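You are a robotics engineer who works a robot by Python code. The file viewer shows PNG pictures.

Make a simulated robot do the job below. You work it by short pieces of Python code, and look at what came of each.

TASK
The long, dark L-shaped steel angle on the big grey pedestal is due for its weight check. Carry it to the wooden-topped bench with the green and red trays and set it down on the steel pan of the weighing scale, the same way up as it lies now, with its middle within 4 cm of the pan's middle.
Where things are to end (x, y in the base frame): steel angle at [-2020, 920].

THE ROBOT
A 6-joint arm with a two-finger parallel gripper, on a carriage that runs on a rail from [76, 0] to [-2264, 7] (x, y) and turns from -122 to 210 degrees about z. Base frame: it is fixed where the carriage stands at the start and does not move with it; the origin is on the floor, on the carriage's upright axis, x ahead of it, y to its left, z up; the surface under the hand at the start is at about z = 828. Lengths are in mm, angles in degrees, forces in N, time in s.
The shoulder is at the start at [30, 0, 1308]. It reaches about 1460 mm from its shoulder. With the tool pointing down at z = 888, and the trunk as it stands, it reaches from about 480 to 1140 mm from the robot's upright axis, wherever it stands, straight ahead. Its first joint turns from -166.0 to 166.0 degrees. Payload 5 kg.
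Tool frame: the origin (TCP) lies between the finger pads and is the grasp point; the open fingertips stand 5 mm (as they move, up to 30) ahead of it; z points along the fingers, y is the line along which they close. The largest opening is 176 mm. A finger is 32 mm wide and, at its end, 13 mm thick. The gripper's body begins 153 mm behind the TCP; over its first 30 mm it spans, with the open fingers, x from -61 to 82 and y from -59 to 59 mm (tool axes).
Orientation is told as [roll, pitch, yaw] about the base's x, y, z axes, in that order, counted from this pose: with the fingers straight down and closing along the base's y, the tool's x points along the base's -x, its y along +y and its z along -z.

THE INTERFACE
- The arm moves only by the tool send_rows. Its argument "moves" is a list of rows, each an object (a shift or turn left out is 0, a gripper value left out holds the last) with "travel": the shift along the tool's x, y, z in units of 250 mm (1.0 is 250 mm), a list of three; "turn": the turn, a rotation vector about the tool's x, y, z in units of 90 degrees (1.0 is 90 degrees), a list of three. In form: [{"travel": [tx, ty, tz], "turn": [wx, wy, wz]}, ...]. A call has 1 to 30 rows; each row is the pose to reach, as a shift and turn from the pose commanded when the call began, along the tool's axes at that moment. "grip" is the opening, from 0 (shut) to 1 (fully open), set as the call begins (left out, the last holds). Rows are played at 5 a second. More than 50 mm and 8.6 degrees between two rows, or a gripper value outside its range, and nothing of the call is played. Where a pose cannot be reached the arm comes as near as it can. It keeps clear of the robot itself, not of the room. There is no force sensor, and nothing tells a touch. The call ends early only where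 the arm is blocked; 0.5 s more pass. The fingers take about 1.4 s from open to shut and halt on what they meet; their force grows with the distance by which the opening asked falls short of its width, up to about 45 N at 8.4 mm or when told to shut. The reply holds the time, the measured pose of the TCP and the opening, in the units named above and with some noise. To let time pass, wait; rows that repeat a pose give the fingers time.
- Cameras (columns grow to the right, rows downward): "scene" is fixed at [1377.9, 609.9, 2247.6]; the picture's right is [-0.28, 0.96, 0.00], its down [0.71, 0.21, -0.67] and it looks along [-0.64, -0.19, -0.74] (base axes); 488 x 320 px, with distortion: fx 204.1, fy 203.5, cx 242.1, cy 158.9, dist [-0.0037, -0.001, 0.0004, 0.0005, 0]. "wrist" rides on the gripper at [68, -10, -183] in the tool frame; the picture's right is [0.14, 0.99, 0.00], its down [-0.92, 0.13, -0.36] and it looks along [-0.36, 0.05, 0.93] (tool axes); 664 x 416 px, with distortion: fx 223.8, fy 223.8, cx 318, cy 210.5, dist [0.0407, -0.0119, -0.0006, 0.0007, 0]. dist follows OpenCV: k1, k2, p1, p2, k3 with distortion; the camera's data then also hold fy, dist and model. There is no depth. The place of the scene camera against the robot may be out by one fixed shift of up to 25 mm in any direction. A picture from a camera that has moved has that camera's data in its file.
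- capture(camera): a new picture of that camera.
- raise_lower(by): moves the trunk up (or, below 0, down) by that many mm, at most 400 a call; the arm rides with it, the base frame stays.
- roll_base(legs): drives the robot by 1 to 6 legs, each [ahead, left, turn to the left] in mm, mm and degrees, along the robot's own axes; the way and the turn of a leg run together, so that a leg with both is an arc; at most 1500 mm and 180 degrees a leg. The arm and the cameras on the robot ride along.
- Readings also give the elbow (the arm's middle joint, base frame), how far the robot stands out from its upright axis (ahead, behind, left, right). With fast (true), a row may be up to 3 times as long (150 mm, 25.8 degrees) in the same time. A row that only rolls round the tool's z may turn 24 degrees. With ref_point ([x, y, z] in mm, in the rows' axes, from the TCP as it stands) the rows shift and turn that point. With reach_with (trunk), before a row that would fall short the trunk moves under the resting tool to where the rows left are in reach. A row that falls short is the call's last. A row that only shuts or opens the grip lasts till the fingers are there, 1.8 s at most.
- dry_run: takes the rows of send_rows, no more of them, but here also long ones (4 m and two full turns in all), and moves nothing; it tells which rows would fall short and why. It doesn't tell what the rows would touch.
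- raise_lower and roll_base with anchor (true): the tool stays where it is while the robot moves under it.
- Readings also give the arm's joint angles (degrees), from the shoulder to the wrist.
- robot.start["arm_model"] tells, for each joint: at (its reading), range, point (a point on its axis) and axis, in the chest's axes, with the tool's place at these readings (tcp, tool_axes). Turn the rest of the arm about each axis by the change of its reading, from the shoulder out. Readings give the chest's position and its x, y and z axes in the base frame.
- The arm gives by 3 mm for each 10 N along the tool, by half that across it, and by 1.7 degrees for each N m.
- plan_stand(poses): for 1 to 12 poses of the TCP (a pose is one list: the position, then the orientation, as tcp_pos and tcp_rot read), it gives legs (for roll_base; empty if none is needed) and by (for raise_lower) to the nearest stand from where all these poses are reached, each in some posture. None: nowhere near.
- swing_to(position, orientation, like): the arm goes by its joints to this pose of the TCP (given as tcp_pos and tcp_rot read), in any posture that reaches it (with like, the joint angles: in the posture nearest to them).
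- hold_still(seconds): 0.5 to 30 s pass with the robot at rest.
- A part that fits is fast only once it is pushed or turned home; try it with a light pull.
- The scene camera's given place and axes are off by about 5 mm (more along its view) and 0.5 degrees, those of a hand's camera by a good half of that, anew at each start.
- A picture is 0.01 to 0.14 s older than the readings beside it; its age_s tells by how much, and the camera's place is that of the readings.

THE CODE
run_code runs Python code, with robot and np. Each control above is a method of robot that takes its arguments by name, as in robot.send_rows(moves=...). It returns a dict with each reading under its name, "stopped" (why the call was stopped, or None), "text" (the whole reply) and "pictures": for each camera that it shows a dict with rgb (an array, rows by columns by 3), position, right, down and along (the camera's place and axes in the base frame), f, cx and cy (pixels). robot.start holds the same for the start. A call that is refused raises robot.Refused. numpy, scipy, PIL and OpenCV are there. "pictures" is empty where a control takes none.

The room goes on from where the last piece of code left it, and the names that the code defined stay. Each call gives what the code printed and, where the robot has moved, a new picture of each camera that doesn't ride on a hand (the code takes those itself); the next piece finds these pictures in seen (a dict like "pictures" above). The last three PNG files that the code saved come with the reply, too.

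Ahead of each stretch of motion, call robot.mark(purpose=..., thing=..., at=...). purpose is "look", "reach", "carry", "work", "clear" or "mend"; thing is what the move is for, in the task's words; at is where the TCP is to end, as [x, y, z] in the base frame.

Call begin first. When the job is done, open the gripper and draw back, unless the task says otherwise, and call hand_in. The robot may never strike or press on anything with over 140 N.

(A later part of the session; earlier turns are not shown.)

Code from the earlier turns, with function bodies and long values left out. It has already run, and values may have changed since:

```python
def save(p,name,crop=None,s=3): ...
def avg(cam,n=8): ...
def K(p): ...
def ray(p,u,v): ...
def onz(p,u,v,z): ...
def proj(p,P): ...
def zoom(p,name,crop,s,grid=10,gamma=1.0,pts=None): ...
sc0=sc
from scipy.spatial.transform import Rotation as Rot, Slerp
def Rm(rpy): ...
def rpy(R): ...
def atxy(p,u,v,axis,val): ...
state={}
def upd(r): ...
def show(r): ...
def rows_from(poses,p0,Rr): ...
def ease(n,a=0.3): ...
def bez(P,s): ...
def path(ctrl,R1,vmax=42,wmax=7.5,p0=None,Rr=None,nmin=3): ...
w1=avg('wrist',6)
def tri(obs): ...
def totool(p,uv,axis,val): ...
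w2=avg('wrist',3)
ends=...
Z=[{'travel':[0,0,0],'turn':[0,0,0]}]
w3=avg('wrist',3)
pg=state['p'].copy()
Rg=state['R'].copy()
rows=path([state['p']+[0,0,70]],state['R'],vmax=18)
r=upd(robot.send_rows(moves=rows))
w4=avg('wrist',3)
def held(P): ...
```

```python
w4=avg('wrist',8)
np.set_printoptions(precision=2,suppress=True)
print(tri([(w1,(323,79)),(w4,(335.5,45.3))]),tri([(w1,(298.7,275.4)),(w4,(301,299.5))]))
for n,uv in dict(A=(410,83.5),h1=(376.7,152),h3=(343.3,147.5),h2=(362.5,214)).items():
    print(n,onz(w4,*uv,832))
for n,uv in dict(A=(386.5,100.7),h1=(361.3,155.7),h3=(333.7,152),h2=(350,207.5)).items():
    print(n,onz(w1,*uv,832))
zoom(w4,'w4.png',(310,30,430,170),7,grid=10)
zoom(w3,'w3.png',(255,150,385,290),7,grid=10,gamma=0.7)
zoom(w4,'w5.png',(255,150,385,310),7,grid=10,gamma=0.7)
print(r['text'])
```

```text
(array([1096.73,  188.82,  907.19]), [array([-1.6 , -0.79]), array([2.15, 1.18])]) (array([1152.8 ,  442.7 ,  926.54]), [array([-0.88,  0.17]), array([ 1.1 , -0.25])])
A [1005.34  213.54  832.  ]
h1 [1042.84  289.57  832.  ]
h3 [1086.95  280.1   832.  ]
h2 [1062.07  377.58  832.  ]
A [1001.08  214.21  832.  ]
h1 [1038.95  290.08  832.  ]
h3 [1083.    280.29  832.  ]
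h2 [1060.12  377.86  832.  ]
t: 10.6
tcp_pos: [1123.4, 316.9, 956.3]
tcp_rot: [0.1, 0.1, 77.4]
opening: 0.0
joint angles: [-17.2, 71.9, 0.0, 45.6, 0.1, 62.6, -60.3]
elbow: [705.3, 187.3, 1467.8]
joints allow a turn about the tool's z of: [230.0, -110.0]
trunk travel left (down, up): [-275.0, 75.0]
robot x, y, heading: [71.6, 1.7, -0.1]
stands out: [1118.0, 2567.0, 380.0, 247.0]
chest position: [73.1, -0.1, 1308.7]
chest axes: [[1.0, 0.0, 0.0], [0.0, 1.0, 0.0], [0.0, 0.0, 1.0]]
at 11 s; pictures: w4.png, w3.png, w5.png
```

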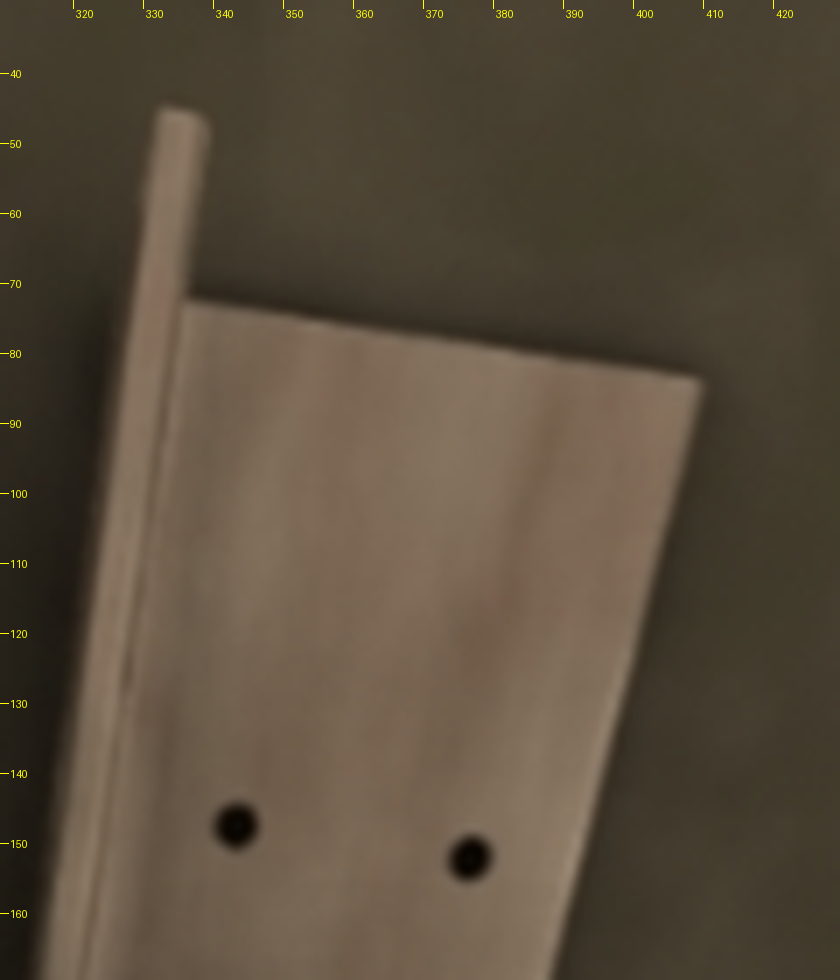

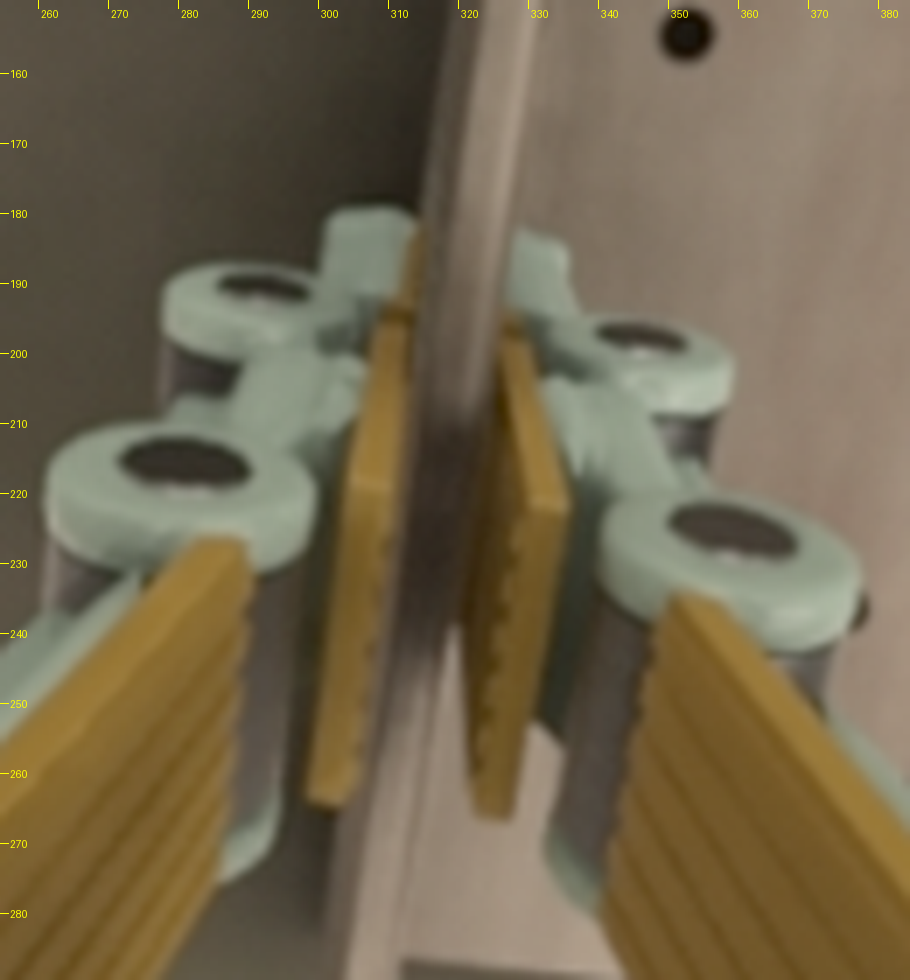

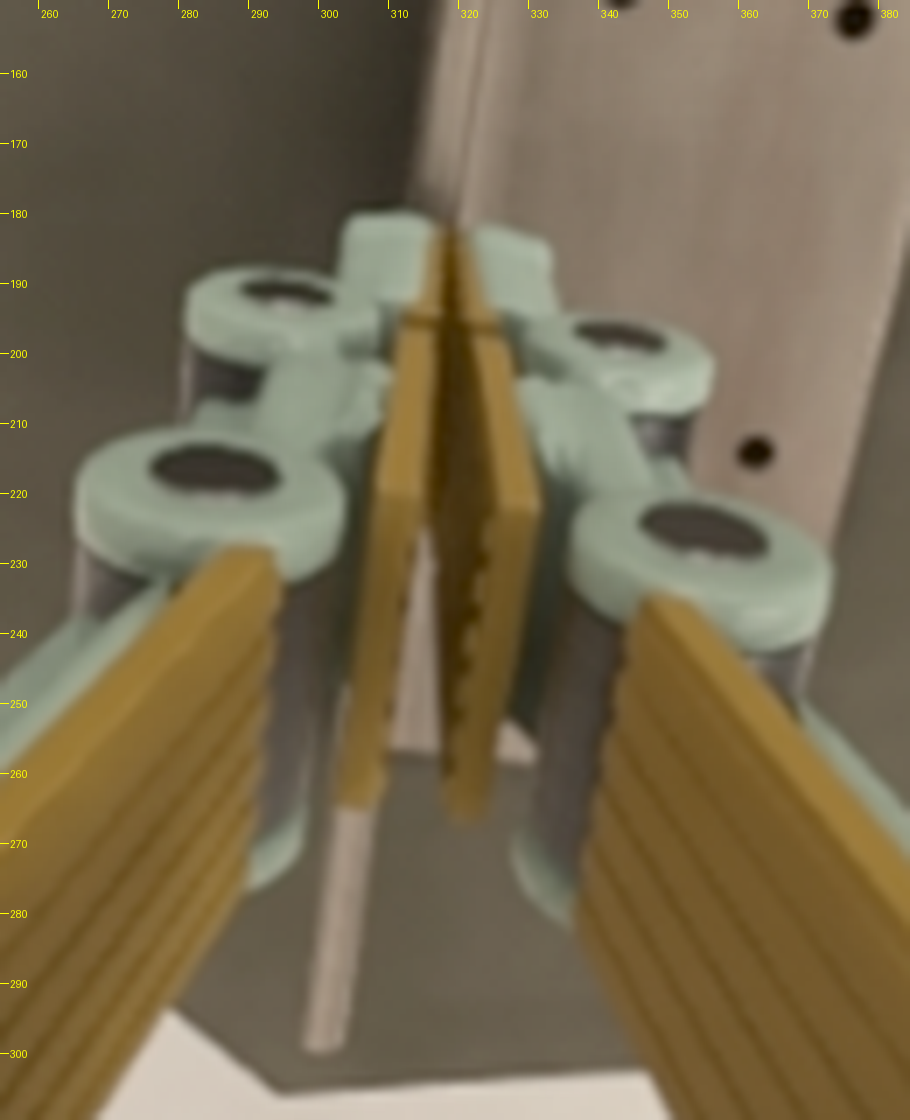

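```python
a=onz(w4,336,45.5,926);b=onz(w4,300.8,299.8,926);c=(a+b)/2;yaw=np.degrees(np.arctan2(*(b-a)[1::-1]));print(a,b,np.linalg.norm(a-b),c,yaw)
tgt=np.array([c[0],c[1],874.])
robot.mark(purpose='mend',thing='steel angle',at=tgt.tolist())
r=upd(robot.send_rows(moves=Z,grip=0.25)); show(r)
rows=path([[c[0],c[1],930],tgt],Rm([0,0,yaw]),vmax=28)
r=upd(robot.send_rows(moves=rows)); show(r)
w5=avg('wrist',3)
zoom(w5,'w5.png',(0,0,664,416),2,grid=50,gamma=0.8)
print(robot.capture(camera='wrist').keys())
```

```text
[1099.76  192.83  926.  ] [1154.54  443.84  926.  ] 256.9154619707266 [1127.15  318.34  926.  ] 77.68908254088778
{'stopped': None, 't': 11.4, 'tcp_pos': [1123.1, 317.1, 956.6], 'tcp_rot': [0.1, 0.1, 77.4], 'opening': 44.2, 'joint angles': [-17.2, 71.8, 0.0, 45.8, 0.1, 62.5, -60.3], 'elbow': [704.0, 185.9, 1467.1], 'robot x, y, heading': [71.6, 1.7, -0.1], 'trunk travel left (down, up)': [-275.0, 75.0]}
{'stopped': None, 't': 12.7, 'tcp_pos': [1127.3, 318.0, 874.7], 'tcp_rot': [0.1, 0.1, 77.4], 'opening': 44.2, 'joint angles': [-17.2, 77.5, 0.0, 42.6, 0.1, 59.9, -60.3], 'elbow': [713.7, 189.3, 1404.8], 'robot x, y, heading': [71.6, 1.8, -0.1], 'trunk travel left (down, up)': [-275.0, 75.0]}
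dict_keys(['stopped', 'text', 'taken', 'pictures'])
at 13 s; pictures: scene, w5.png
```

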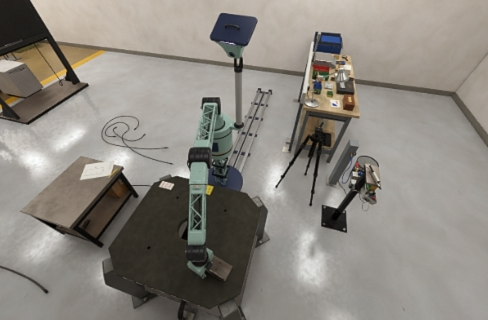

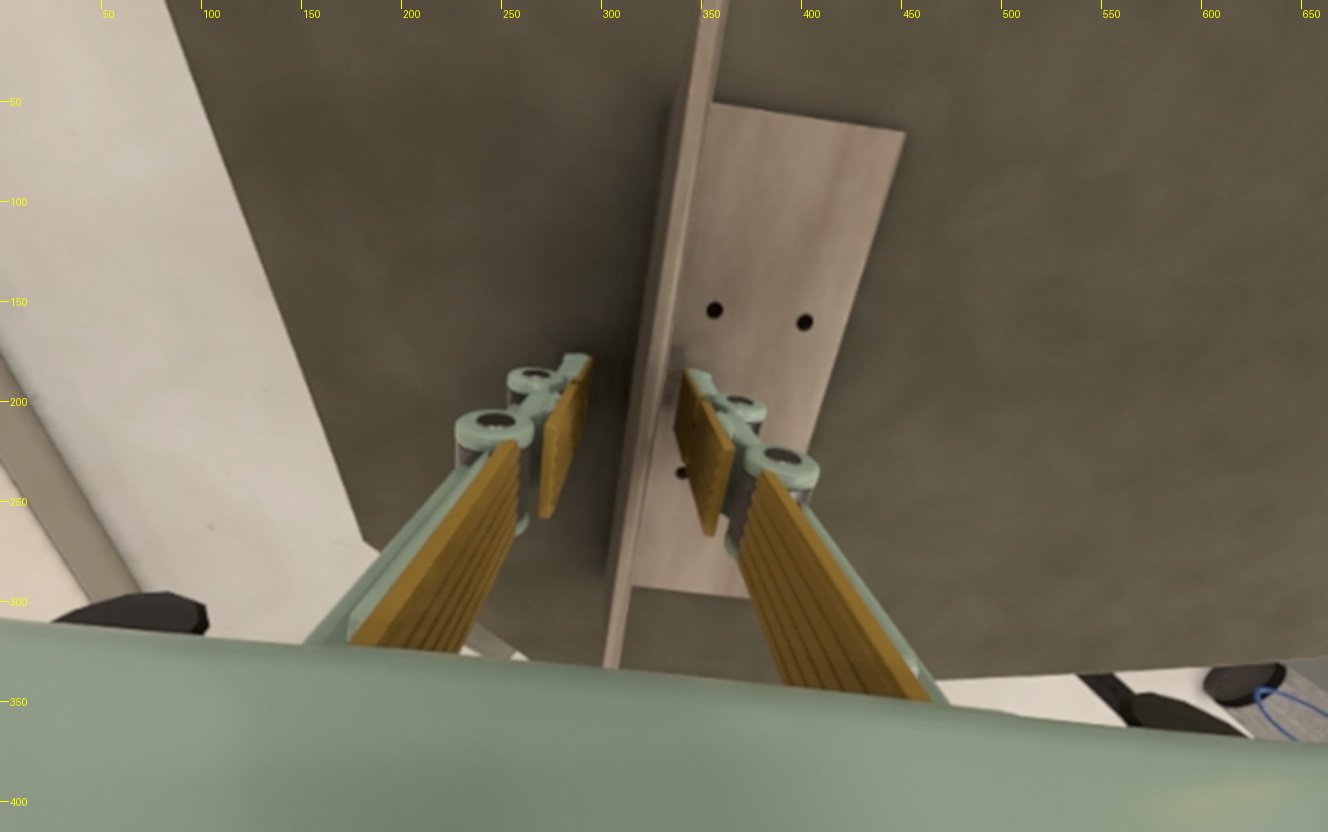

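```python
r=upd(robot.send_rows(moves=Z*6,grip=0)); show(r)
w6=avg('wrist',3); pg=state['p'].copy(); Rg=state['R'].copy()
rows=path([state['p']+[0,0,14]],state['R'],vmax=4)
r=upd(robot.send_rows(moves=rows)); show(r)
w7=avg('wrist',3)
zoom(w6,'w6.png',(200,0,500,350),3,grid=20,gamma=0.8)
zoom(w7,'w7.png',(200,0,500,350),3,grid=20,gamma=0.8)
```

```text
{'stopped': None, 't': 14.7, 'tcp_pos': [1126.3, 318.8, 873.4], 'tcp_rot': [0.2, 0.1, 77.4], 'opening': 6.4, 'joint angles': [-17.3, 77.5, 0.0, 42.7, 0.1, 60.0, -60.3], 'elbow': [715.4, 191.6, 1402.2], 'robot x, y, heading': [71.6, 1.8, -0.1], 'trunk travel left (down, up)': [-275.0, 75.0]}
{'stopped': None, 't': 16.0, 'tcp_pos': [1129.0, 319.3, 878.6], 'tcp_rot': [-1.0, -0.3, 77.5], 'opening': 6.4, 'joint angles': [-17.4, 76.3, 0.0, 45.0, -0.5, 57.6, -59.9], 'elbow': [714.5, 192.6, 1417.6], 'robot x, y, heading': [71.6, 1.8, -0.1], 'trunk travel left (down, up)': [-275.0, 75.0]}
at 16 s; pictures: scene, w6.png, w7.png
```

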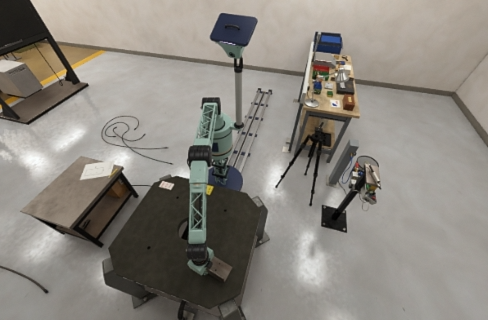

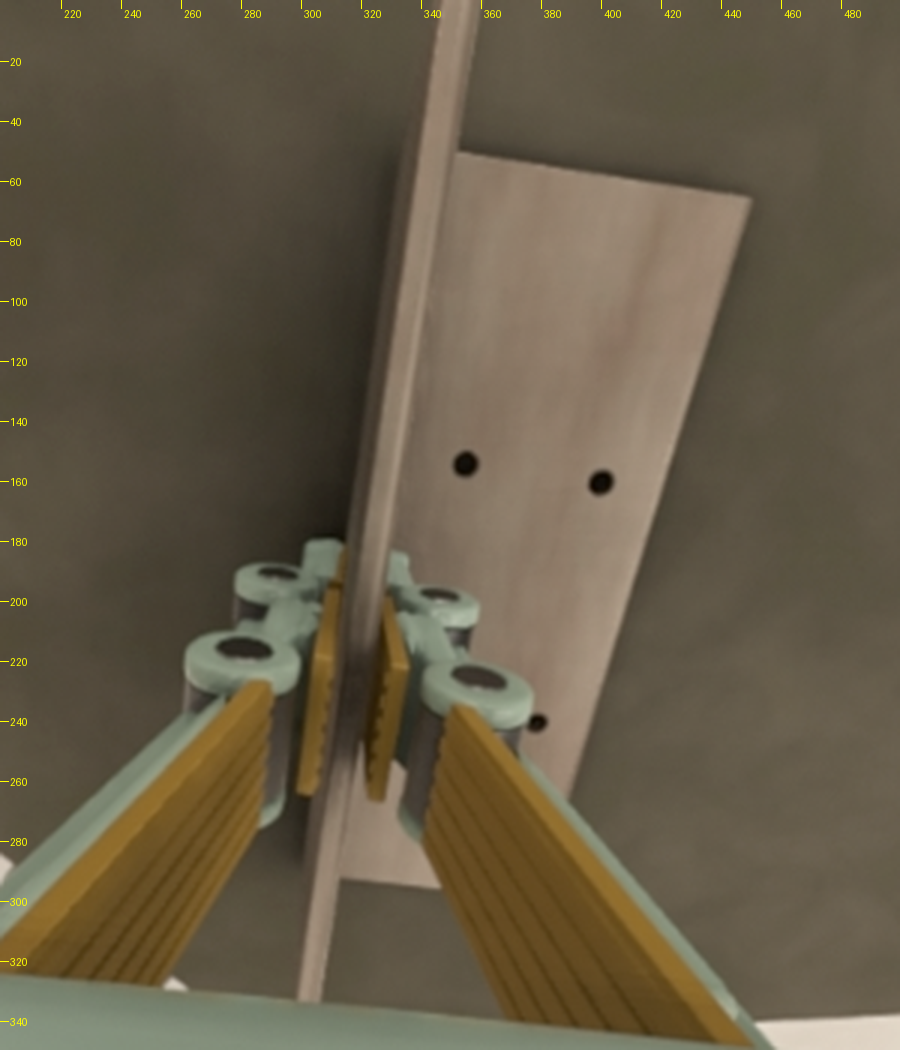

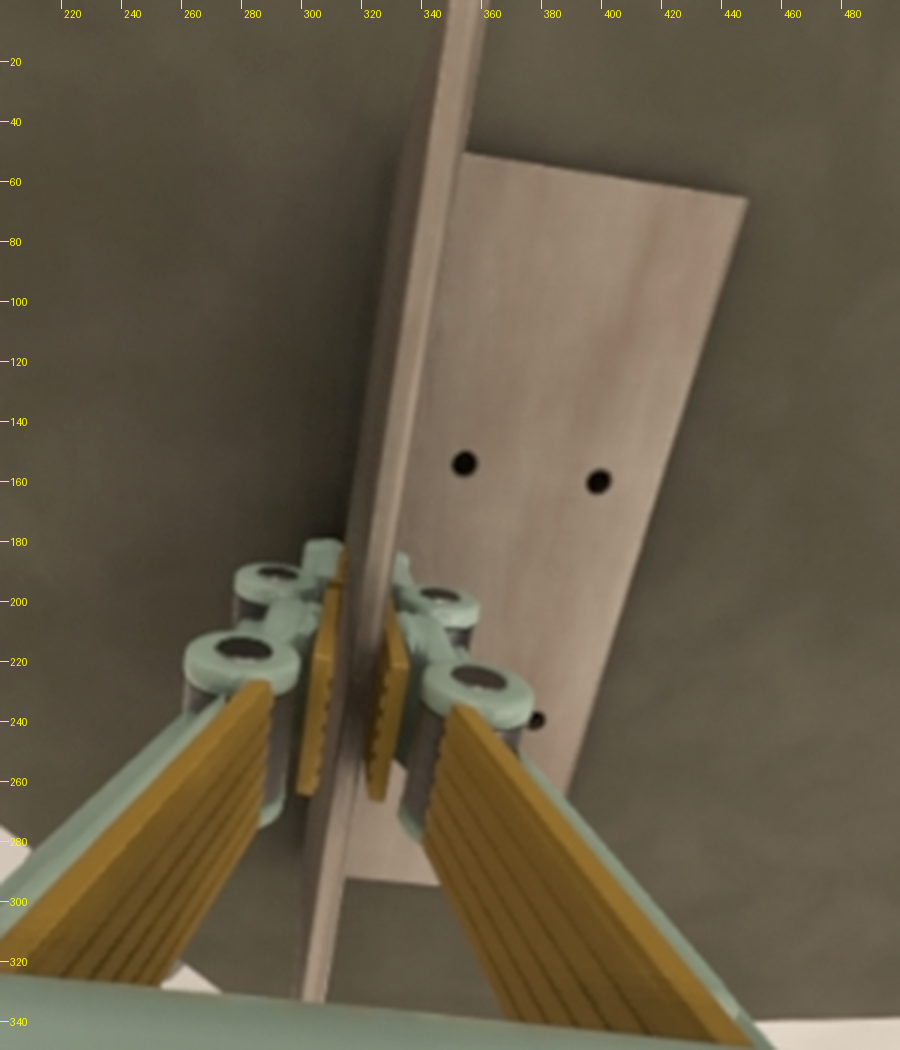

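```python
def holes(p,guess):
    g=p['rgb'].astype(float).mean(2); out=[]
    for u,v in guess:
        for _ in range(3):
            u0,v0=int(round(u)),int(round(v)); s=g[v0-8:v0+9,u0-8:u0+9]; w=np.clip(np.median(s)*0.75-s,0,None)
            yy,xx=np.mgrid[-8:9,-8:9]; u,v=u0+(w*xx).sum()/w.sum(),v0+(w*yy).sum()/w.sum()
        out.append((u,v))
    return np.array(out)
G=[(354.5,154),(399,160)]
print(holes(w6,G).ravel(),holes(w7,G).ravel())
Rc=Rm([0,0,yaw])
rows=path([state['p']+[0,0,16]],Rc,Rr=Rc,vmax=4)
r=upd(robot.send_rows(moves=rows)); show(r)
w8=avg('wrist',3); print(holes(w8,G).ravel())
r=upd(robot.hold_still(seconds=1.5)); show(r)
w9=avg('wrist',3); print(holes(w9,G).ravel())
zoom(w9,'w9.png',(200,0,500,350),3,grid=20,gamma=0.8)
```

```text
[354.77 154.29 399.87 160.43] [354.35 154.15 399.06 160.15]
{'stopped': None, 't': 17.7, 'tcp_pos': [1129.7, 320.0, 901.3], 'tcp_rot': [-0.5, -0.1, 77.6], 'opening': 6.4, 'joint angles': [-17.3, 75.3, 0.0, 44.5, -0.1, 59.7, -60.2], 'elbow': [714.7, 188.8, 1432.7], 'robot x, y, heading': [71.7, 1.8, -0.1], 'trunk travel left (down, up)': [-275.0, 75.0]}
[354.23 154.03 399.   160.14]
{'stopped': None, 't': 19.2, 'tcp_pos': [1127.8, 319.9, 901.0], 'tcp_rot': [0.0, -0.2, 77.7], 'opening': 6.4, 'joint angles': [-17.2, 75.6, 0.0, 43.7, 0.2, 60.6, -60.6], 'elbow': [713.1, 190.7, 1425.0], 'robot x, y, heading': [71.6, 1.8, -0.1], 'trunk travel left (down, up)': [-275.0, 75.0]}
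[354.23 154.02 399.   160.12]
at 19 s; pictures: scene, w9.png
```

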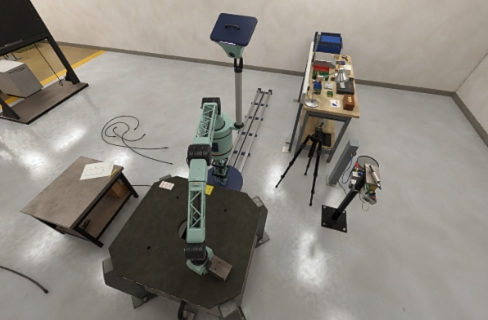

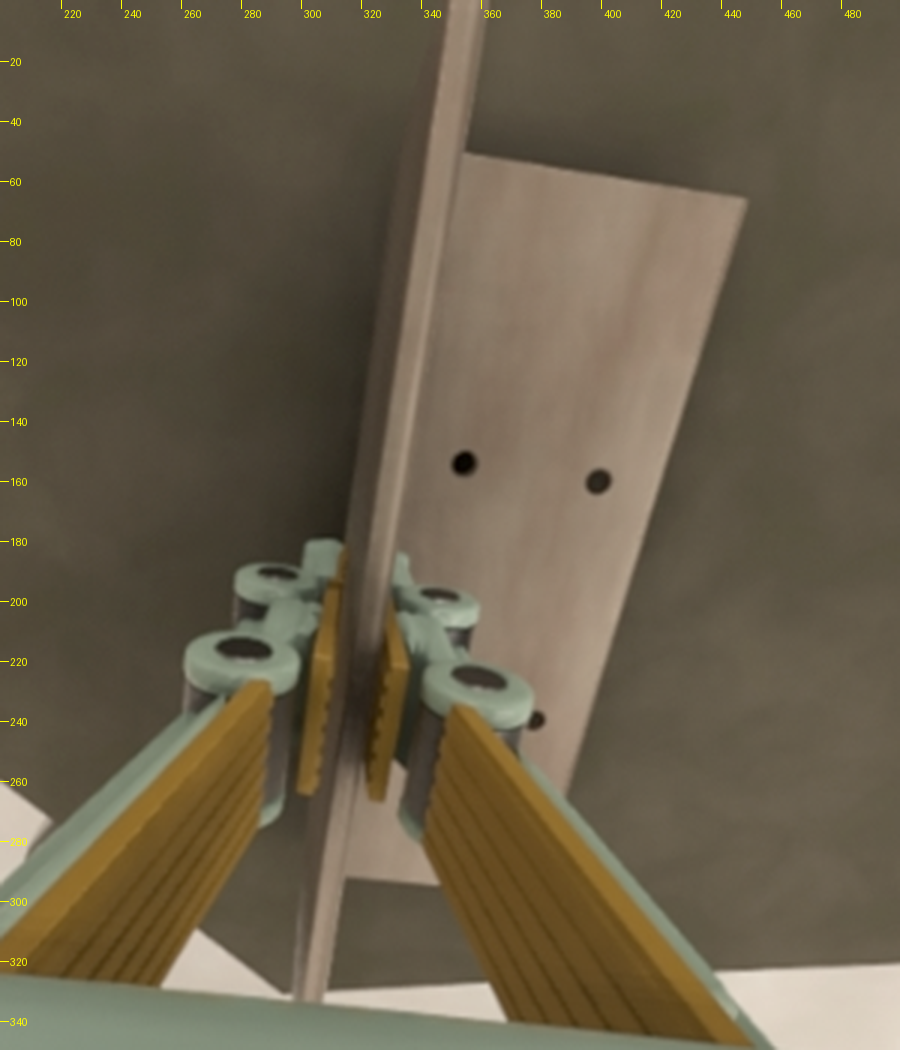

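```python
def ease(n,a=0.35):
    t=np.linspace(0,1,1001); m=np.clip(np.minimum(t,1-t)/a,0,1); v=0.5-0.5*np.cos(np.pi*m)+0.06; s=np.cumsum(v); s=(s-s[0])/(s[-1]-s[0])
    return np.interp(np.arange(1,n+1)/n,t,s)
def Rt(head,tilt,psi=90): return Rot.from_euler('z',head,degrees=True).as_matrix()@Rot.from_euler('y',-tilt,degrees=True).as_matrix()@Rm([0,0,psi])
robot.mark(purpose='carry',thing='steel angle',at=[-2020,960,1050])
pc=np.array([1127.2,318.3,904.]); 
p1=np.array([890,200,1005.]); R1=Rt(0,35)
rows=path([p1],R1,p0=pc,Rr=Rc,vmax=24,wmax=3.5)
p2=np.array([652,0,1300.])
chk=rows_from([(p1,R1),(p2,R1)],pc,Rc)
print(len(rows),robot.dry_run(moves=rows)['text'],robot.dry_run(moves=chk)['text'])
r=upd(robot.send_rows(moves=rows)); show(r)
w10=avg('wrist',3); print(holes(w10,G).ravel())
zoom(w10,'w10.png',(0,0,664,416),2,grid=50,gamma=0.8)
```

```text
18 every row is in reach every row is in reach
{'stopped': None, 't': 24.0, 'tcp_pos': [889.5, 200.7, 1001.2], 'tcp_rot': [-34.7, -0.4, 89.9], 'opening': 6.4, 'joint angles': [-18.4, 45.6, 0.0, 123.5, -155.1, 24.6, 82.6], 'elbow': [574.0, 155.2, 1730.0], 'robot x, y, heading': [71.6, 1.7, -0.1], 'trunk travel left (down, up)': [-275.0, 75.0]}
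[354.82 153.84 400.41 160.03]
at 24 s; pictures: scene, w10.png
```

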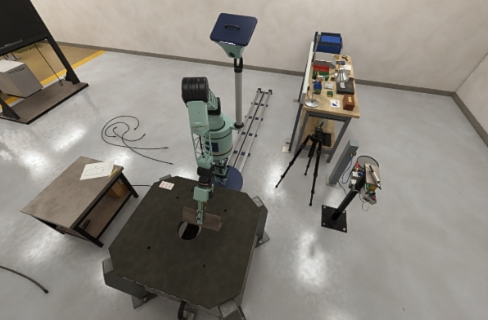

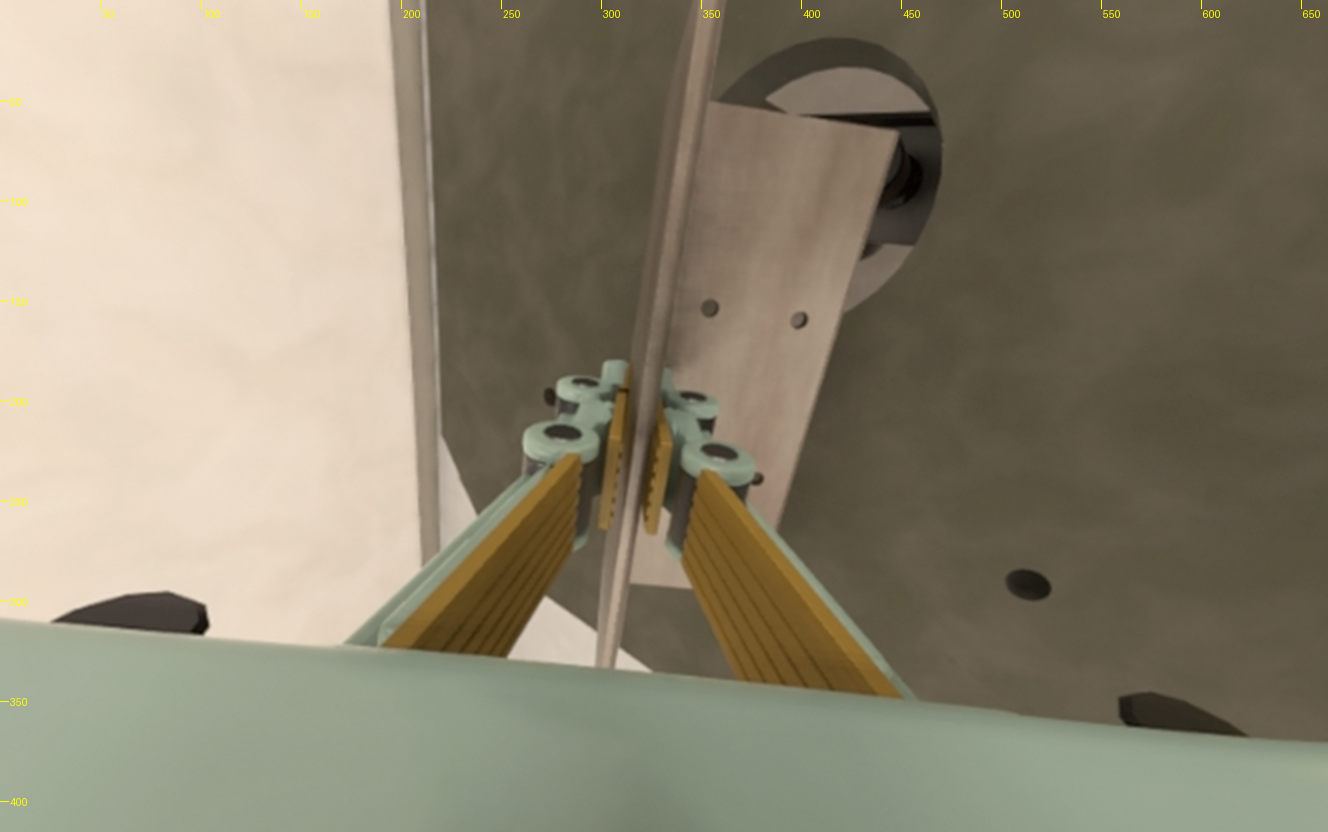

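```python
from scipy.optimize import least_squares
am=robot.start['arm_model']; IDX=[0,1,3,4,5,6]
def fk(q):
    R=np.eye(3);t=np.zeros(3);pts=[]
    for i in range(7):
        ax=np.array(am['axis'][i]);p=np.array(am['point'][i]); pts.append(R@p+t)
        if np.linalg.norm(ax)<.5: continue
        Ri=Rot.from_rotvec(ax/np.linalg.norm(ax)*np.radians(q[i]-am['at'][i])).as_matrix()
        t=t+R@(p-Ri@p); R=R@Ri
    return R@np.array(am['tcp'])+t,R@np.array(am['tool_axes']).T,np.array(pts)
def ik(p,R,q0,r):
    C=np.array(r['chest axes'],float); h=np.radians(r['robot x, y, heading'][2]); Cz=Rot.from_euler('z',h).as_matrix(); o=np.array(r['chest position'])
    pl=Cz.T@(p-o);Rl=Cz.T@R
    def f(x):
        q=np.zeros(7);q[IDX]=x;a,b,_=fk(q); return np.r_[a-pl,300*Rot.from_matrix(b.T@Rl).as_rotvec()]
    s=least_squares(f,np.array(q0)[IDX]); q=np.zeros(7);q[IDX]=s.x; return q,np.linalg.norm(s.fun),(Cz@fk(q)[2].T).T+o
def sim(rows,p0,Rr,r=None,every=2):
    r=r or state['r']; q=np.array(r['joint angles']);out=[]
    for i,w in enumerate(rows):
        p=p0+Rr@np.array(w['travel'])*250;R=Rr@Rot.from_rotvec(np.array(w['turn'])*90,degrees=True).as_matrix()
        q,e,pts=ik(p,R,q,r); out.append((p,R,q,pts))
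        if i%every==0 or i==len(rows)-1: print(i,p.round(0),q[IDX].round(0),round(e,1))
    return out
p2=np.array([72+520,200,1280.])
rows=path([[700,220,1080],p2],R1,p0=p1,Rr=R1,vmax=32)
o=sim(rows,p1,R1); print(robot.dry_run(moves=rows)['text'])
```

```text
0 [ 888.  200. 1006.] [ -19.   45.  124. -154.   25.   82.] 0.0
2 [ 874.  202. 1012.] [ -19.   45.  125. -154.   26.   82.] 0.0
4 [ 839.  205. 1028.] [ -21.   42.  130. -154.   27.   84.] 0.0
6 [ 789.  208. 1058.] [ -23.   38.  135. -152.   29.   85.] 0.0
8 [ 739.  210. 1095.] [ -25.   33.  140. -150.   29.   84.] 0.0
10 [ 694.  210. 1137.] [ -28.   27.  144. -145.   27.   81.] 0.0
12 [ 654.  208. 1184.] [ -30.   20.  147. -136.   24.   74.] 0.0
14 [ 620.  204. 1232.] [ -32.   13.  148. -121.   21.   60.] 0.0
16 [ 600.  201. 1265.] [ -34.    8.  148. -107.   19.   46.] 0.0
18 [ 593.  200. 1278.] [ -34.    6.  148. -100.   19.   40.] 0.0
19 [ 592.  200. 1280.] [-34.   5. 148. -99.  19.  39.] 0.0
would fall short: row 14, 15, 16, 17, 18, 19, 20 (row 14: joint 3 at its end (1 is at the shoulder); short by 22.0 mm and 0.0 degrees; the last pose is in reach with the trunk moved by -100.0 mm; with reach_with the robot looks for a place from which the rows are in reach)
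at 24 s; pictures: scene
```

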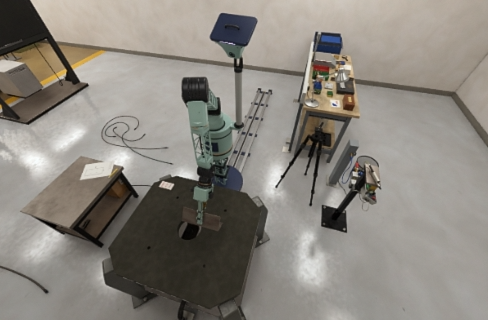

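```python
for p2,R2 in [(np.array([72+545,200,1340.]),Rt(0,32)),(np.array([72+560,200,1320.]),Rt(0,33))]:
    rows=path([[760,215,1130],p2],R2,p0=p1,Rr=R1,vmax=32)
    o=sim(rows,p1,R1,every=3); print(robot.dry_run(moves=rows)['text'], o[-1][3][3])
```

```text
0 [ 888.  200. 1007.] [ -19.   45.  124. -154.   25.   82.] 0.0
3 [ 868.  202. 1027.] [ -20.   43.  126. -153.   25.   81.] 0.0
6 [ 815.  206. 1084.] [ -22.   36.  132. -148.   23.   78.] 0.0
9 [ 755.  207. 1154.] [ -24.   27.  137. -137.   19.   69.] 0.0
12 [ 698.  206. 1227.] [ -27.   17.  139. -113.   15.   47.] 0.0
15 [ 647.  203. 1297.] [-29.   7. 140. -75.  16.  10.] 0.0
18 [ 621.  200. 1334.] [-31.   2. 140. -58.  19.  -7.] 0.0
20 [ 617.  200. 1340.] [-31.   1. 139. -56.  19.  -9.] 0.0
would fall short: row 15, 16, 17, 18, 19, 20, 21 (row 15: the arm would meet the robot's body; short by 24.0 mm and 0.0 degrees; the last pose is in reach with the trunk moved by -50.0 mm; with reach_with the robot looks for a place from which the rows are in reach) [ 154.28   29.56 1957.47]
0 [ 888.  200. 1007.] [ -19.   45.  124. -154.   25.   82.] 0.0
3 [ 866.  202. 1028.] [ -20.   43.  126. -153.   25.   81.] 0.0
6 [ 812.  206. 1086.] [ -22.   36.  132. -148.   23.   79.] 0.0
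9 [ 753.  207. 1156.] [ -24.   27.  137. -138.   20.   70.] 0.0
12 [ 697.  206. 1228.] [ -27.   17.  140. -115.   16.   49.] 0.0
15 [ 651.  202. 1293.] [-29.   8. 140. -82.  16.  17.] 0.0
18 [ 633.  200. 1318.] [-30.   4. 140. -69.  17.   4.] 0.0
19 [ 632.  200. 1320.] [-30.   4. 140. -68.  17.   3.] 0.0
would fall short: row 15, 16, 17, 18, 19, 20 (row 15: the arm would meet the robot's body; short by 23.0 mm and 0.0 degrees; the last pose is in reach with the trunk moved by -50.0 mm; with reach_with the robot looks for a place from which the rows are in reach) [ 180.47   43.82 1954.07]
at 24 s; pictures: scene
```

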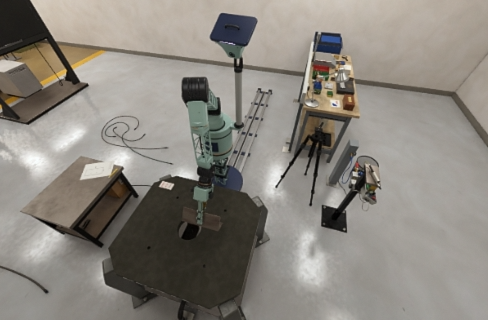

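```python
p2=np.array([72+660,190,1270.]);R2=Rt(0,38)
rows=path([[800,205,1120],p2],R2,p0=p1,Rr=R1,vmax=30)
o=sim(rows,p1,R1,every=3); d=robot.dry_run(moves=rows)['text']; print(d)
if d.startswith('every'):
    r=upd(robot.send_rows(moves=rows)); show(r); print(r['stands out'])
    w11=avg('wrist',3)
    zoom(w11,'w11.png',(0,0,664,416),2,grid=50,gamma=0.8)
    print(robot.plan_stand(poses=[[-900,500,1200,0,0,200]])['text'])
```

```text
0 [ 889.  200. 1007.] [ -19.   45.  124. -154.   25.   82.] 0.0
3 [ 865.  201. 1039.] [ -20.   42.  127. -153.   25.   81.] 0.0
6 [ 818.  201. 1108.] [ -21.   34.  132. -148.   24.   78.] 0.0
9 [ 775.  197. 1183.] [ -23.   25.  136. -139.   21.   69.] 0.0
12 [ 741.  192. 1251.] [ -24.   17.  138. -123.   17.   54.] 0.0
15 [ 732.  190. 1270.] [ -24.   14.  138. -117.   16.   47.] 0.0
every row is in reach
{'stopped': None, 't': 27.6, 'tcp_pos': [731.6, 191.3, 1269.7], 'tcp_rot': [-37.9, -0.1, 90.2], 'opening': 6.4, 'joint angles': [-24.1, 14.2, 0.0, 137.7, -116.6, 16.2, 47.0], 'elbow': [287.8, 84.4, 1927.2], 'robot x, y, heading': [71.6, 1.7, -0.1], 'trunk travel left (down, up)': [-275.0, 75.0]}
[688.0, 2567.0, 351.0, 247.0]
legs: [[-296.9, 0.7, 0.0]]
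by: 0.0
at 28 s; pictures: scene, w11.png
```

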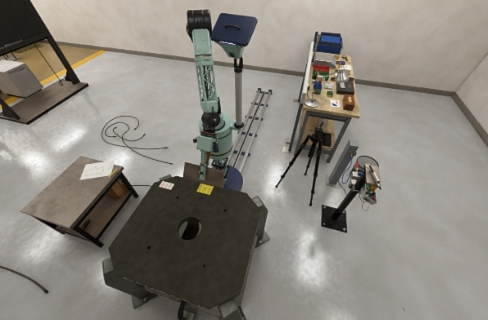

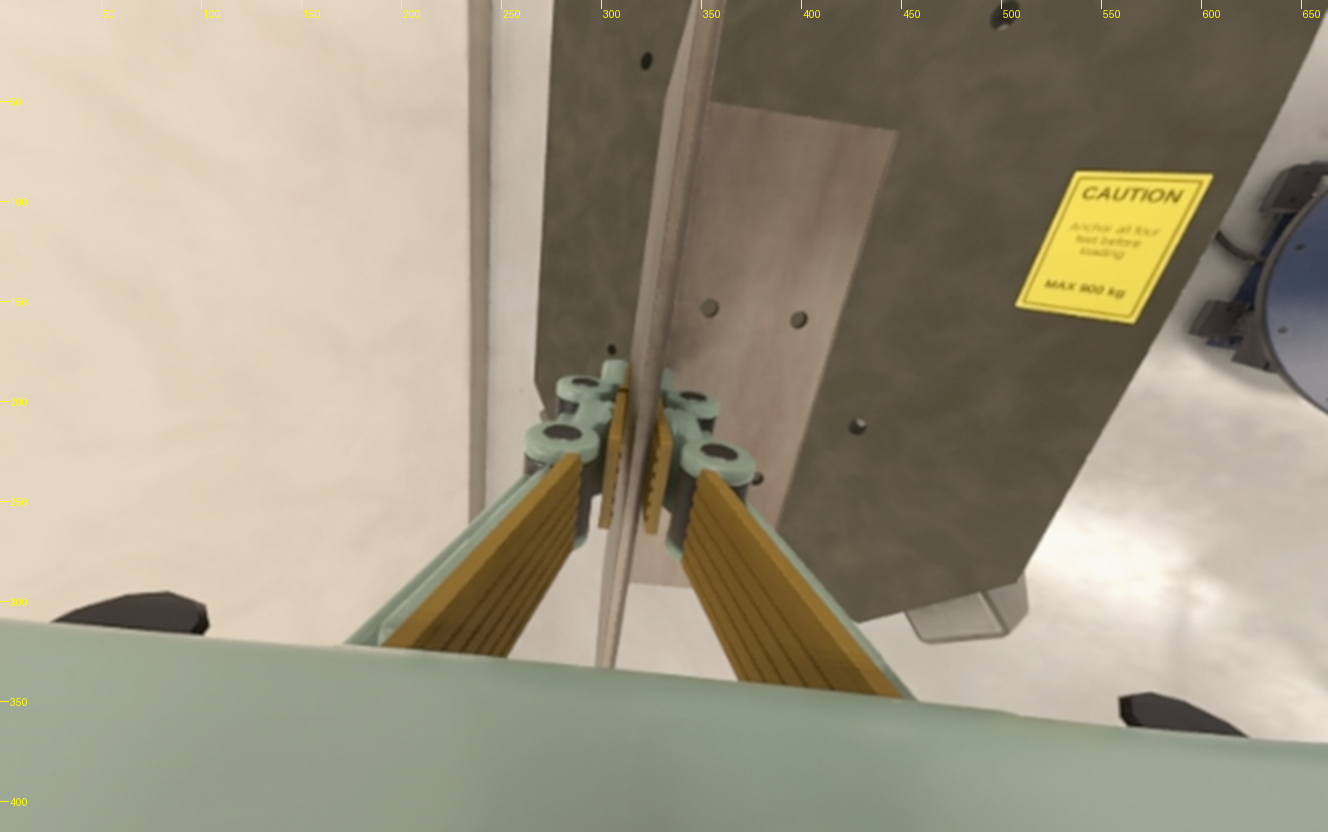

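```python
robot.mark(purpose='carry',thing='steel angle',at=[-2020,960,1050])
r=upd(robot.roll_base(legs=[[-151,262,120]])); show(r); print(r['text'])
w12=avg('wrist',4)
zoom(w12,'w12.png',(0,0,664,416),2,grid=50,gamma=0.9)
```

```text
{'stopped': None, 't': 33.5, 'tcp_pos': [-685.0, 467.3, 1268.0], 'tcp_rot': [-38.3, -0.5, -149.0], 'opening': 6.4, 'joint angles': [-24.1, 14.3, 0.0, 138.0, -119.3, 16.5, 50.0], 'elbow': [-366.1, 143.9, 1926.9], 'robot x, y, heading': [-178.2, -1.8, 121.2], 'trunk travel left (down, up)': [-275.0, 75.0]}
t: 33.5
tcp_pos: [-685.0, 467.3, 1268.0]
tcp_rot: [-38.3, -0.5, -149.0]
opening: 6.4
joint angles: [-24.1, 14.3, 0.0, 138.0, -119.3, 16.5, 50.0]
elbow: [-366.1, 143.9, 1926.9]
trunk travel left (down, up): [-275.0, 75.0]
robot x, y, heading: [-178.2, -1.8, 121.2]
stands out: [1317.0, 368.0, 2047.0, 486.0]
chest position: [-180.3, -0.0, 1308.6]
chest axes: [[-0.5169, 0.8561, -0.0005], [-0.8561, -0.5169, -0.0002], [-0.0004, 0.0003, 1.0]]
cut short: leg 1
at 34 s; pictures: scene, w12.png
```

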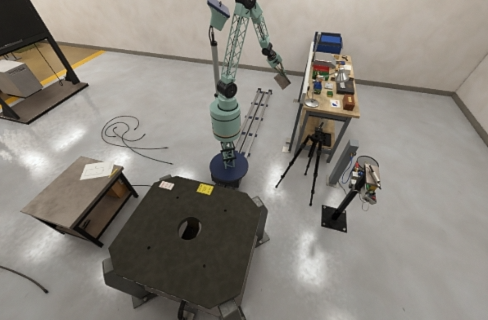

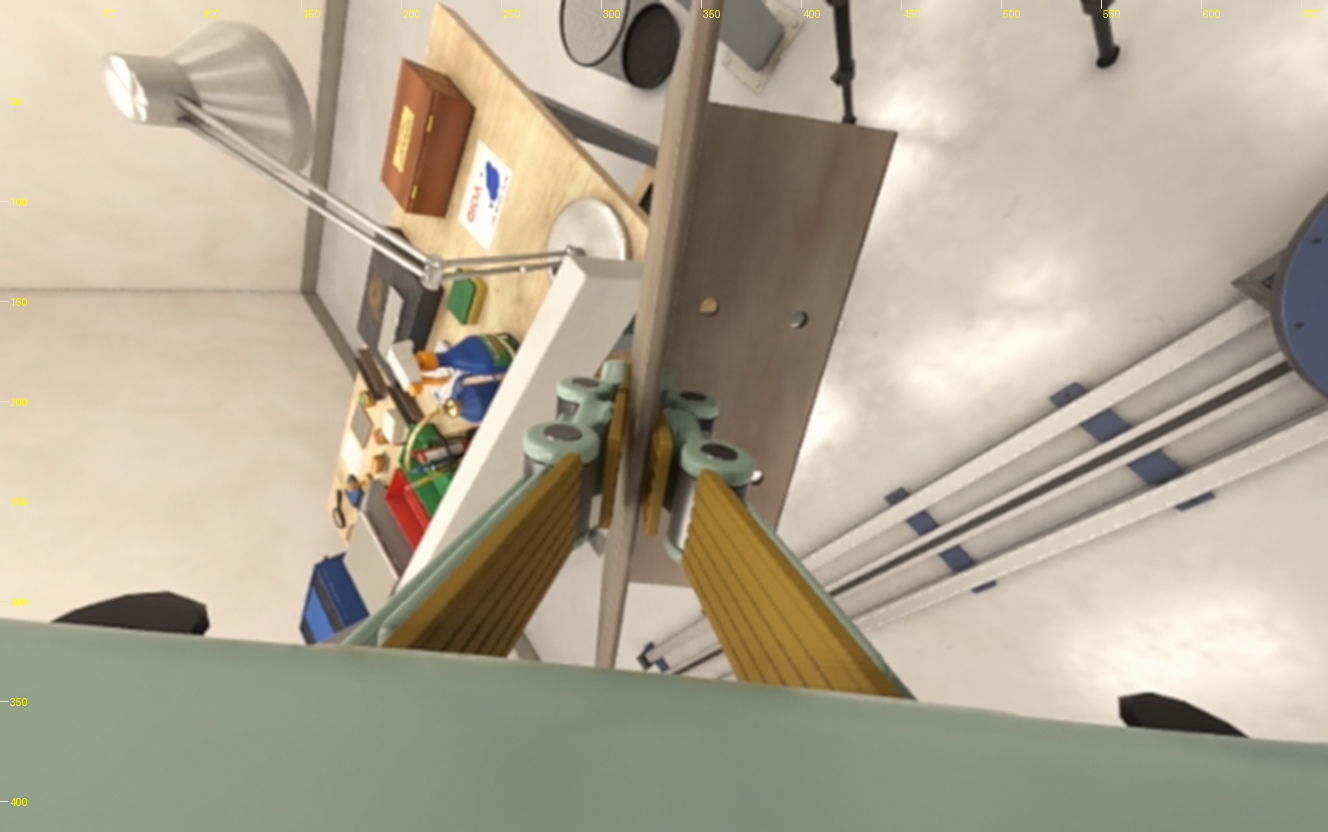

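```python
np.set_printoptions(precision=1,suppress=True)
zoom(w12,'w12a.png',(140,110,330,330),5,grid=10)
zoom(sc0,'s1.png',(295,25,365,115),11,grid=10)
print('lamp elbow',tri([(w12,(215.5,135)),(sc0,(317.5,75.5))]))
print('lamp base',tri([(w12,(287,125)),(sc0,(312.3,101))]))
print('part',tri([(w12,(283,127)),(sc0,(305.7,93))]),tri([(w12,(291,133)),(sc0,(302.7,92.7))]))
print('bench corner',tri([(w12,(219,1)),(sc0,(359.7,116))]))
print('bench far corner',tri([(w12,(164.5,250)),(sc0,(350.5,55.3))]))
```

```text
lamp elbow (array([-859.9,  777.2, 1198. ]), [array([-18.1,   0.7]), array([-1.7,  2.9])])
lamp base (array([-835. ,  808.1,  944.6]), [array([1.1, 0.1]), array([ 0.2, -0.2])])
part (array([-776.7,  711.7, 1064.5]), [array([2.1, 0.2]), array([ 0.3, -0.3])]) (array([-767.3,  680.3, 1069.4]), [array([2.9, 0.4]), array([ 0.4, -0.4])])
bench corner (array([-758.1, 1332.1,  895.3]), [array([0.4, 0. ]), array([ 0.1, -0.1])])
bench far corner (array([-2314.3,  1308.2,   930. ]), [array([-3.4,  2. ]), array([-0.3,  1.6])])
at 34 s; pictures: w12a.png, s1.png
```

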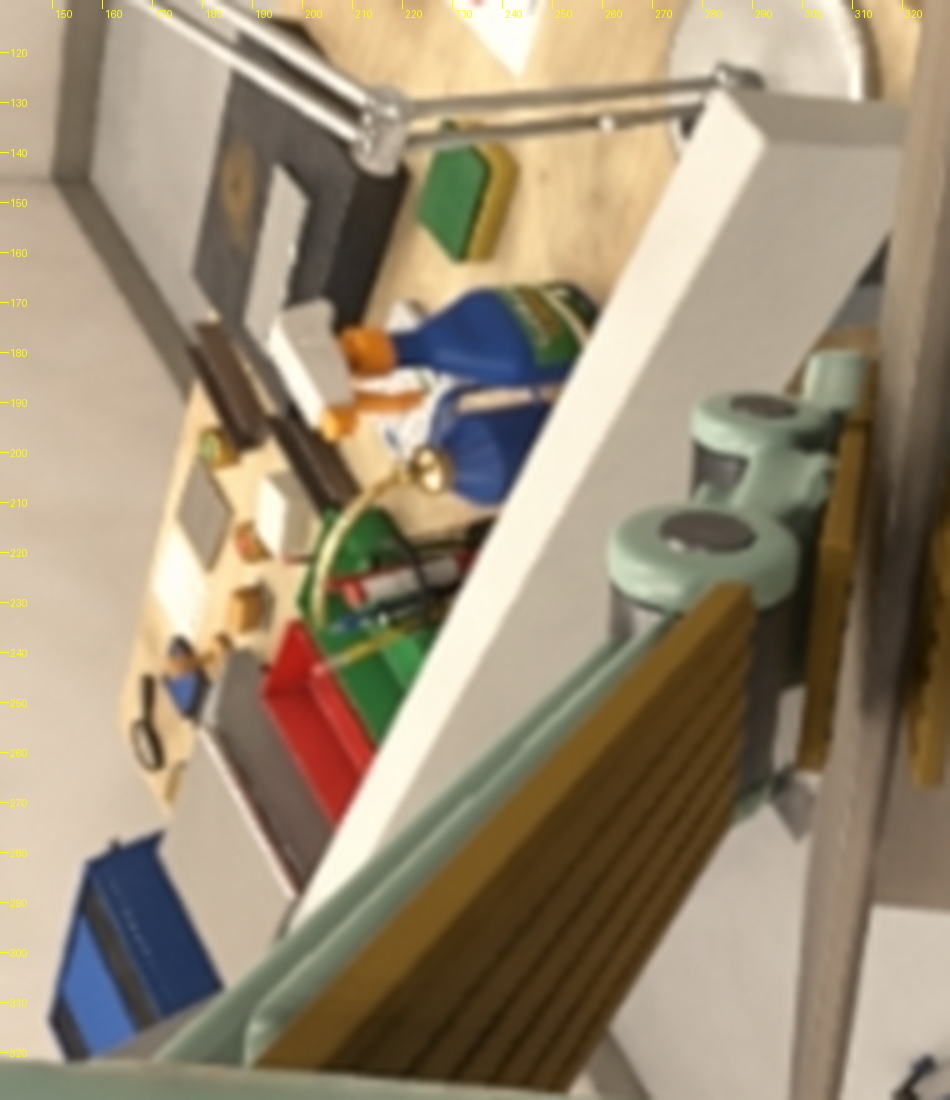

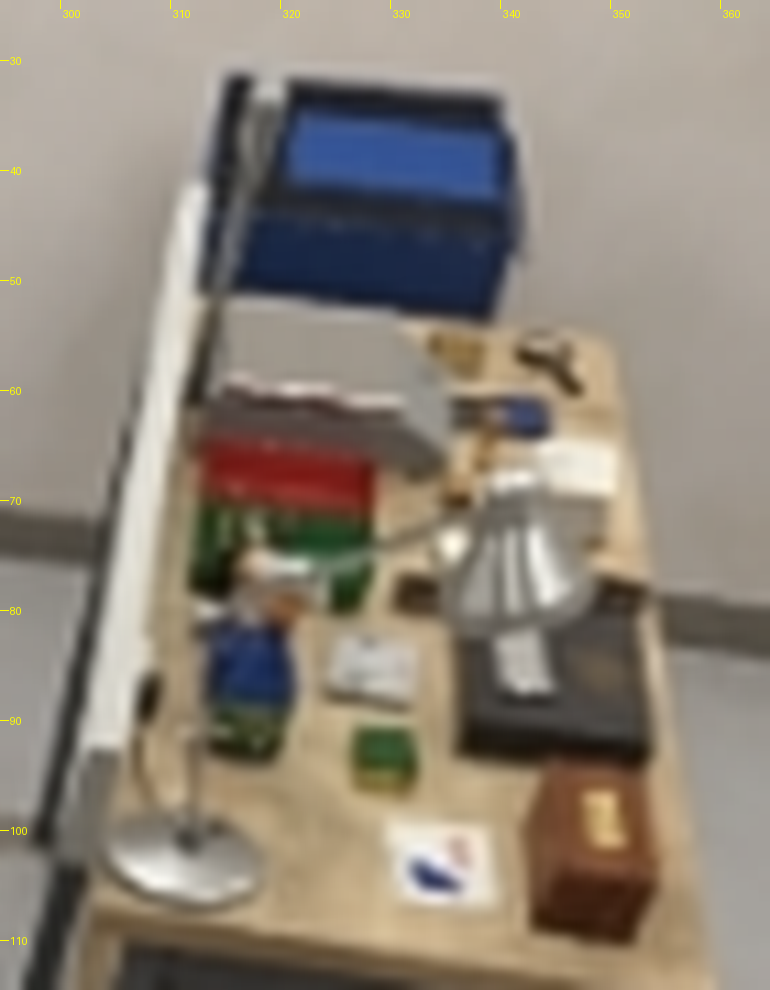

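```python
def leg(dx,turn=0):
    h=np.radians(state['r']['robot x, y, heading'][2]); b=np.array([np.cos(h)*dx,-np.sin(h)*dx]); th=np.radians(turn)
    if abs(th)>1e-6:
        V=np.array([[np.sin(th),-(1-np.cos(th))],[1-np.cos(th),np.sin(th)]])/th; b=np.linalg.solve(V,b)
    return [float(b[0]),float(b[1]),float(turn)]
r=upd(robot.roll_base(legs=[leg(-1100)])); show(r)
w13=avg('wrist',6); sc1=avg('scene',6)
zoom(w13,'w13.png',(0,0,664,416),2,grid=50,gamma=1,pts=proj(w13,[[-2020,920,1000]]))
```

```text
{'stopped': None, 't': 39.7, 'tcp_pos': [-1781.5, 470.6, 1270.1], 'tcp_rot': [-38.4, -0.6, -148.9], 'opening': 6.4, 'joint angles': [-24.1, 14.1, 0.0, 138.0, -119.3, 16.4, 49.8], 'elbow': [-1461.5, 148.6, 1926.8], 'robot x, y, heading': [-1275.2, 4.3, 120.7], 'trunk travel left (down, up)': [-275.0, 75.0]}
at 40 s; pictures: scene, w13.png
```

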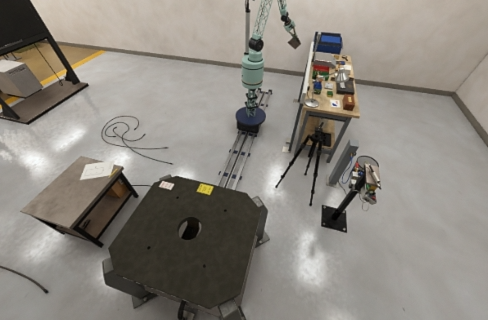

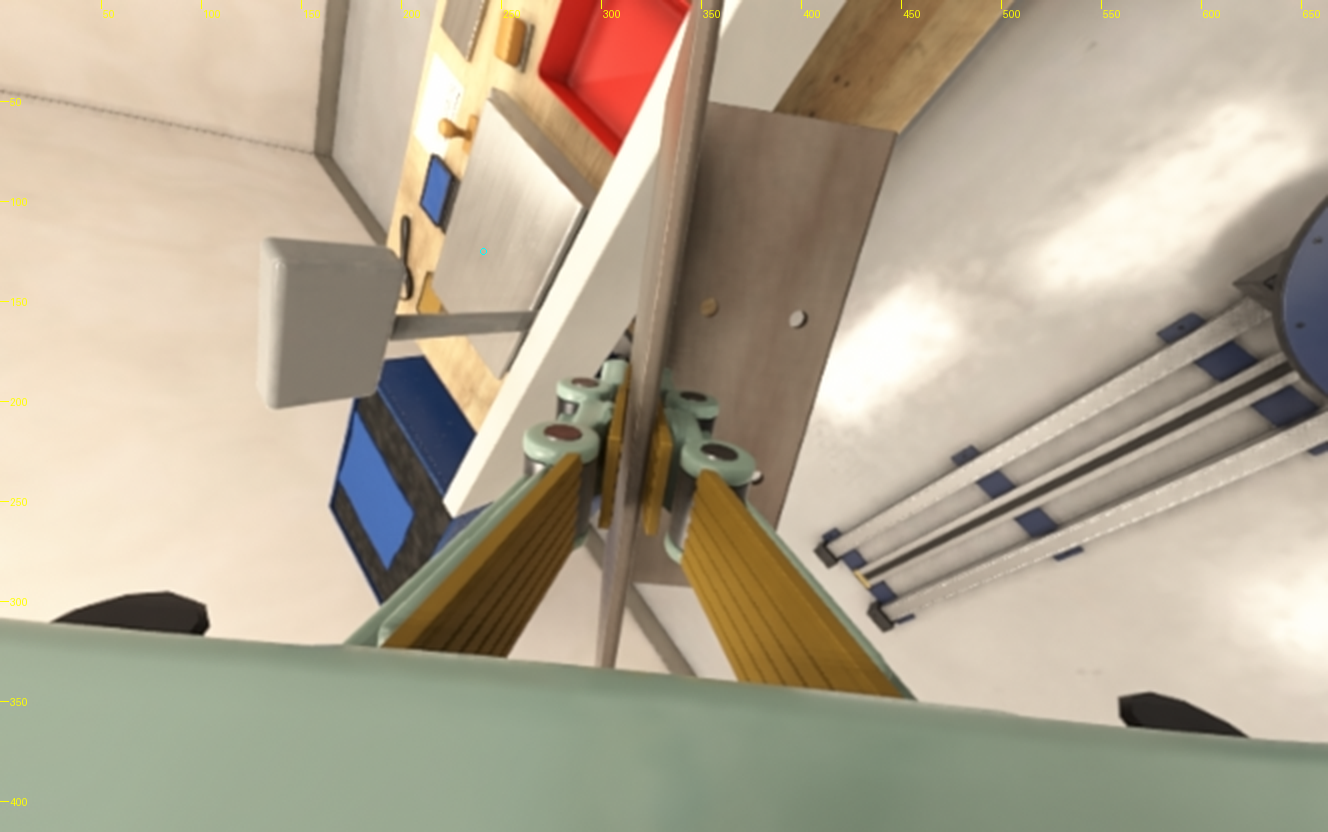

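```python
zoom(w13,'a.png',(195,30,315,200),6,grid=10)
zoom(w13,'b.png',(115,100,275,220),6,grid=10)
zoom(w12,'c.png',(150,230,230,330),9,grid=10)
```

```text
at 40 s; pictures: a.png, b.png, c.png
```

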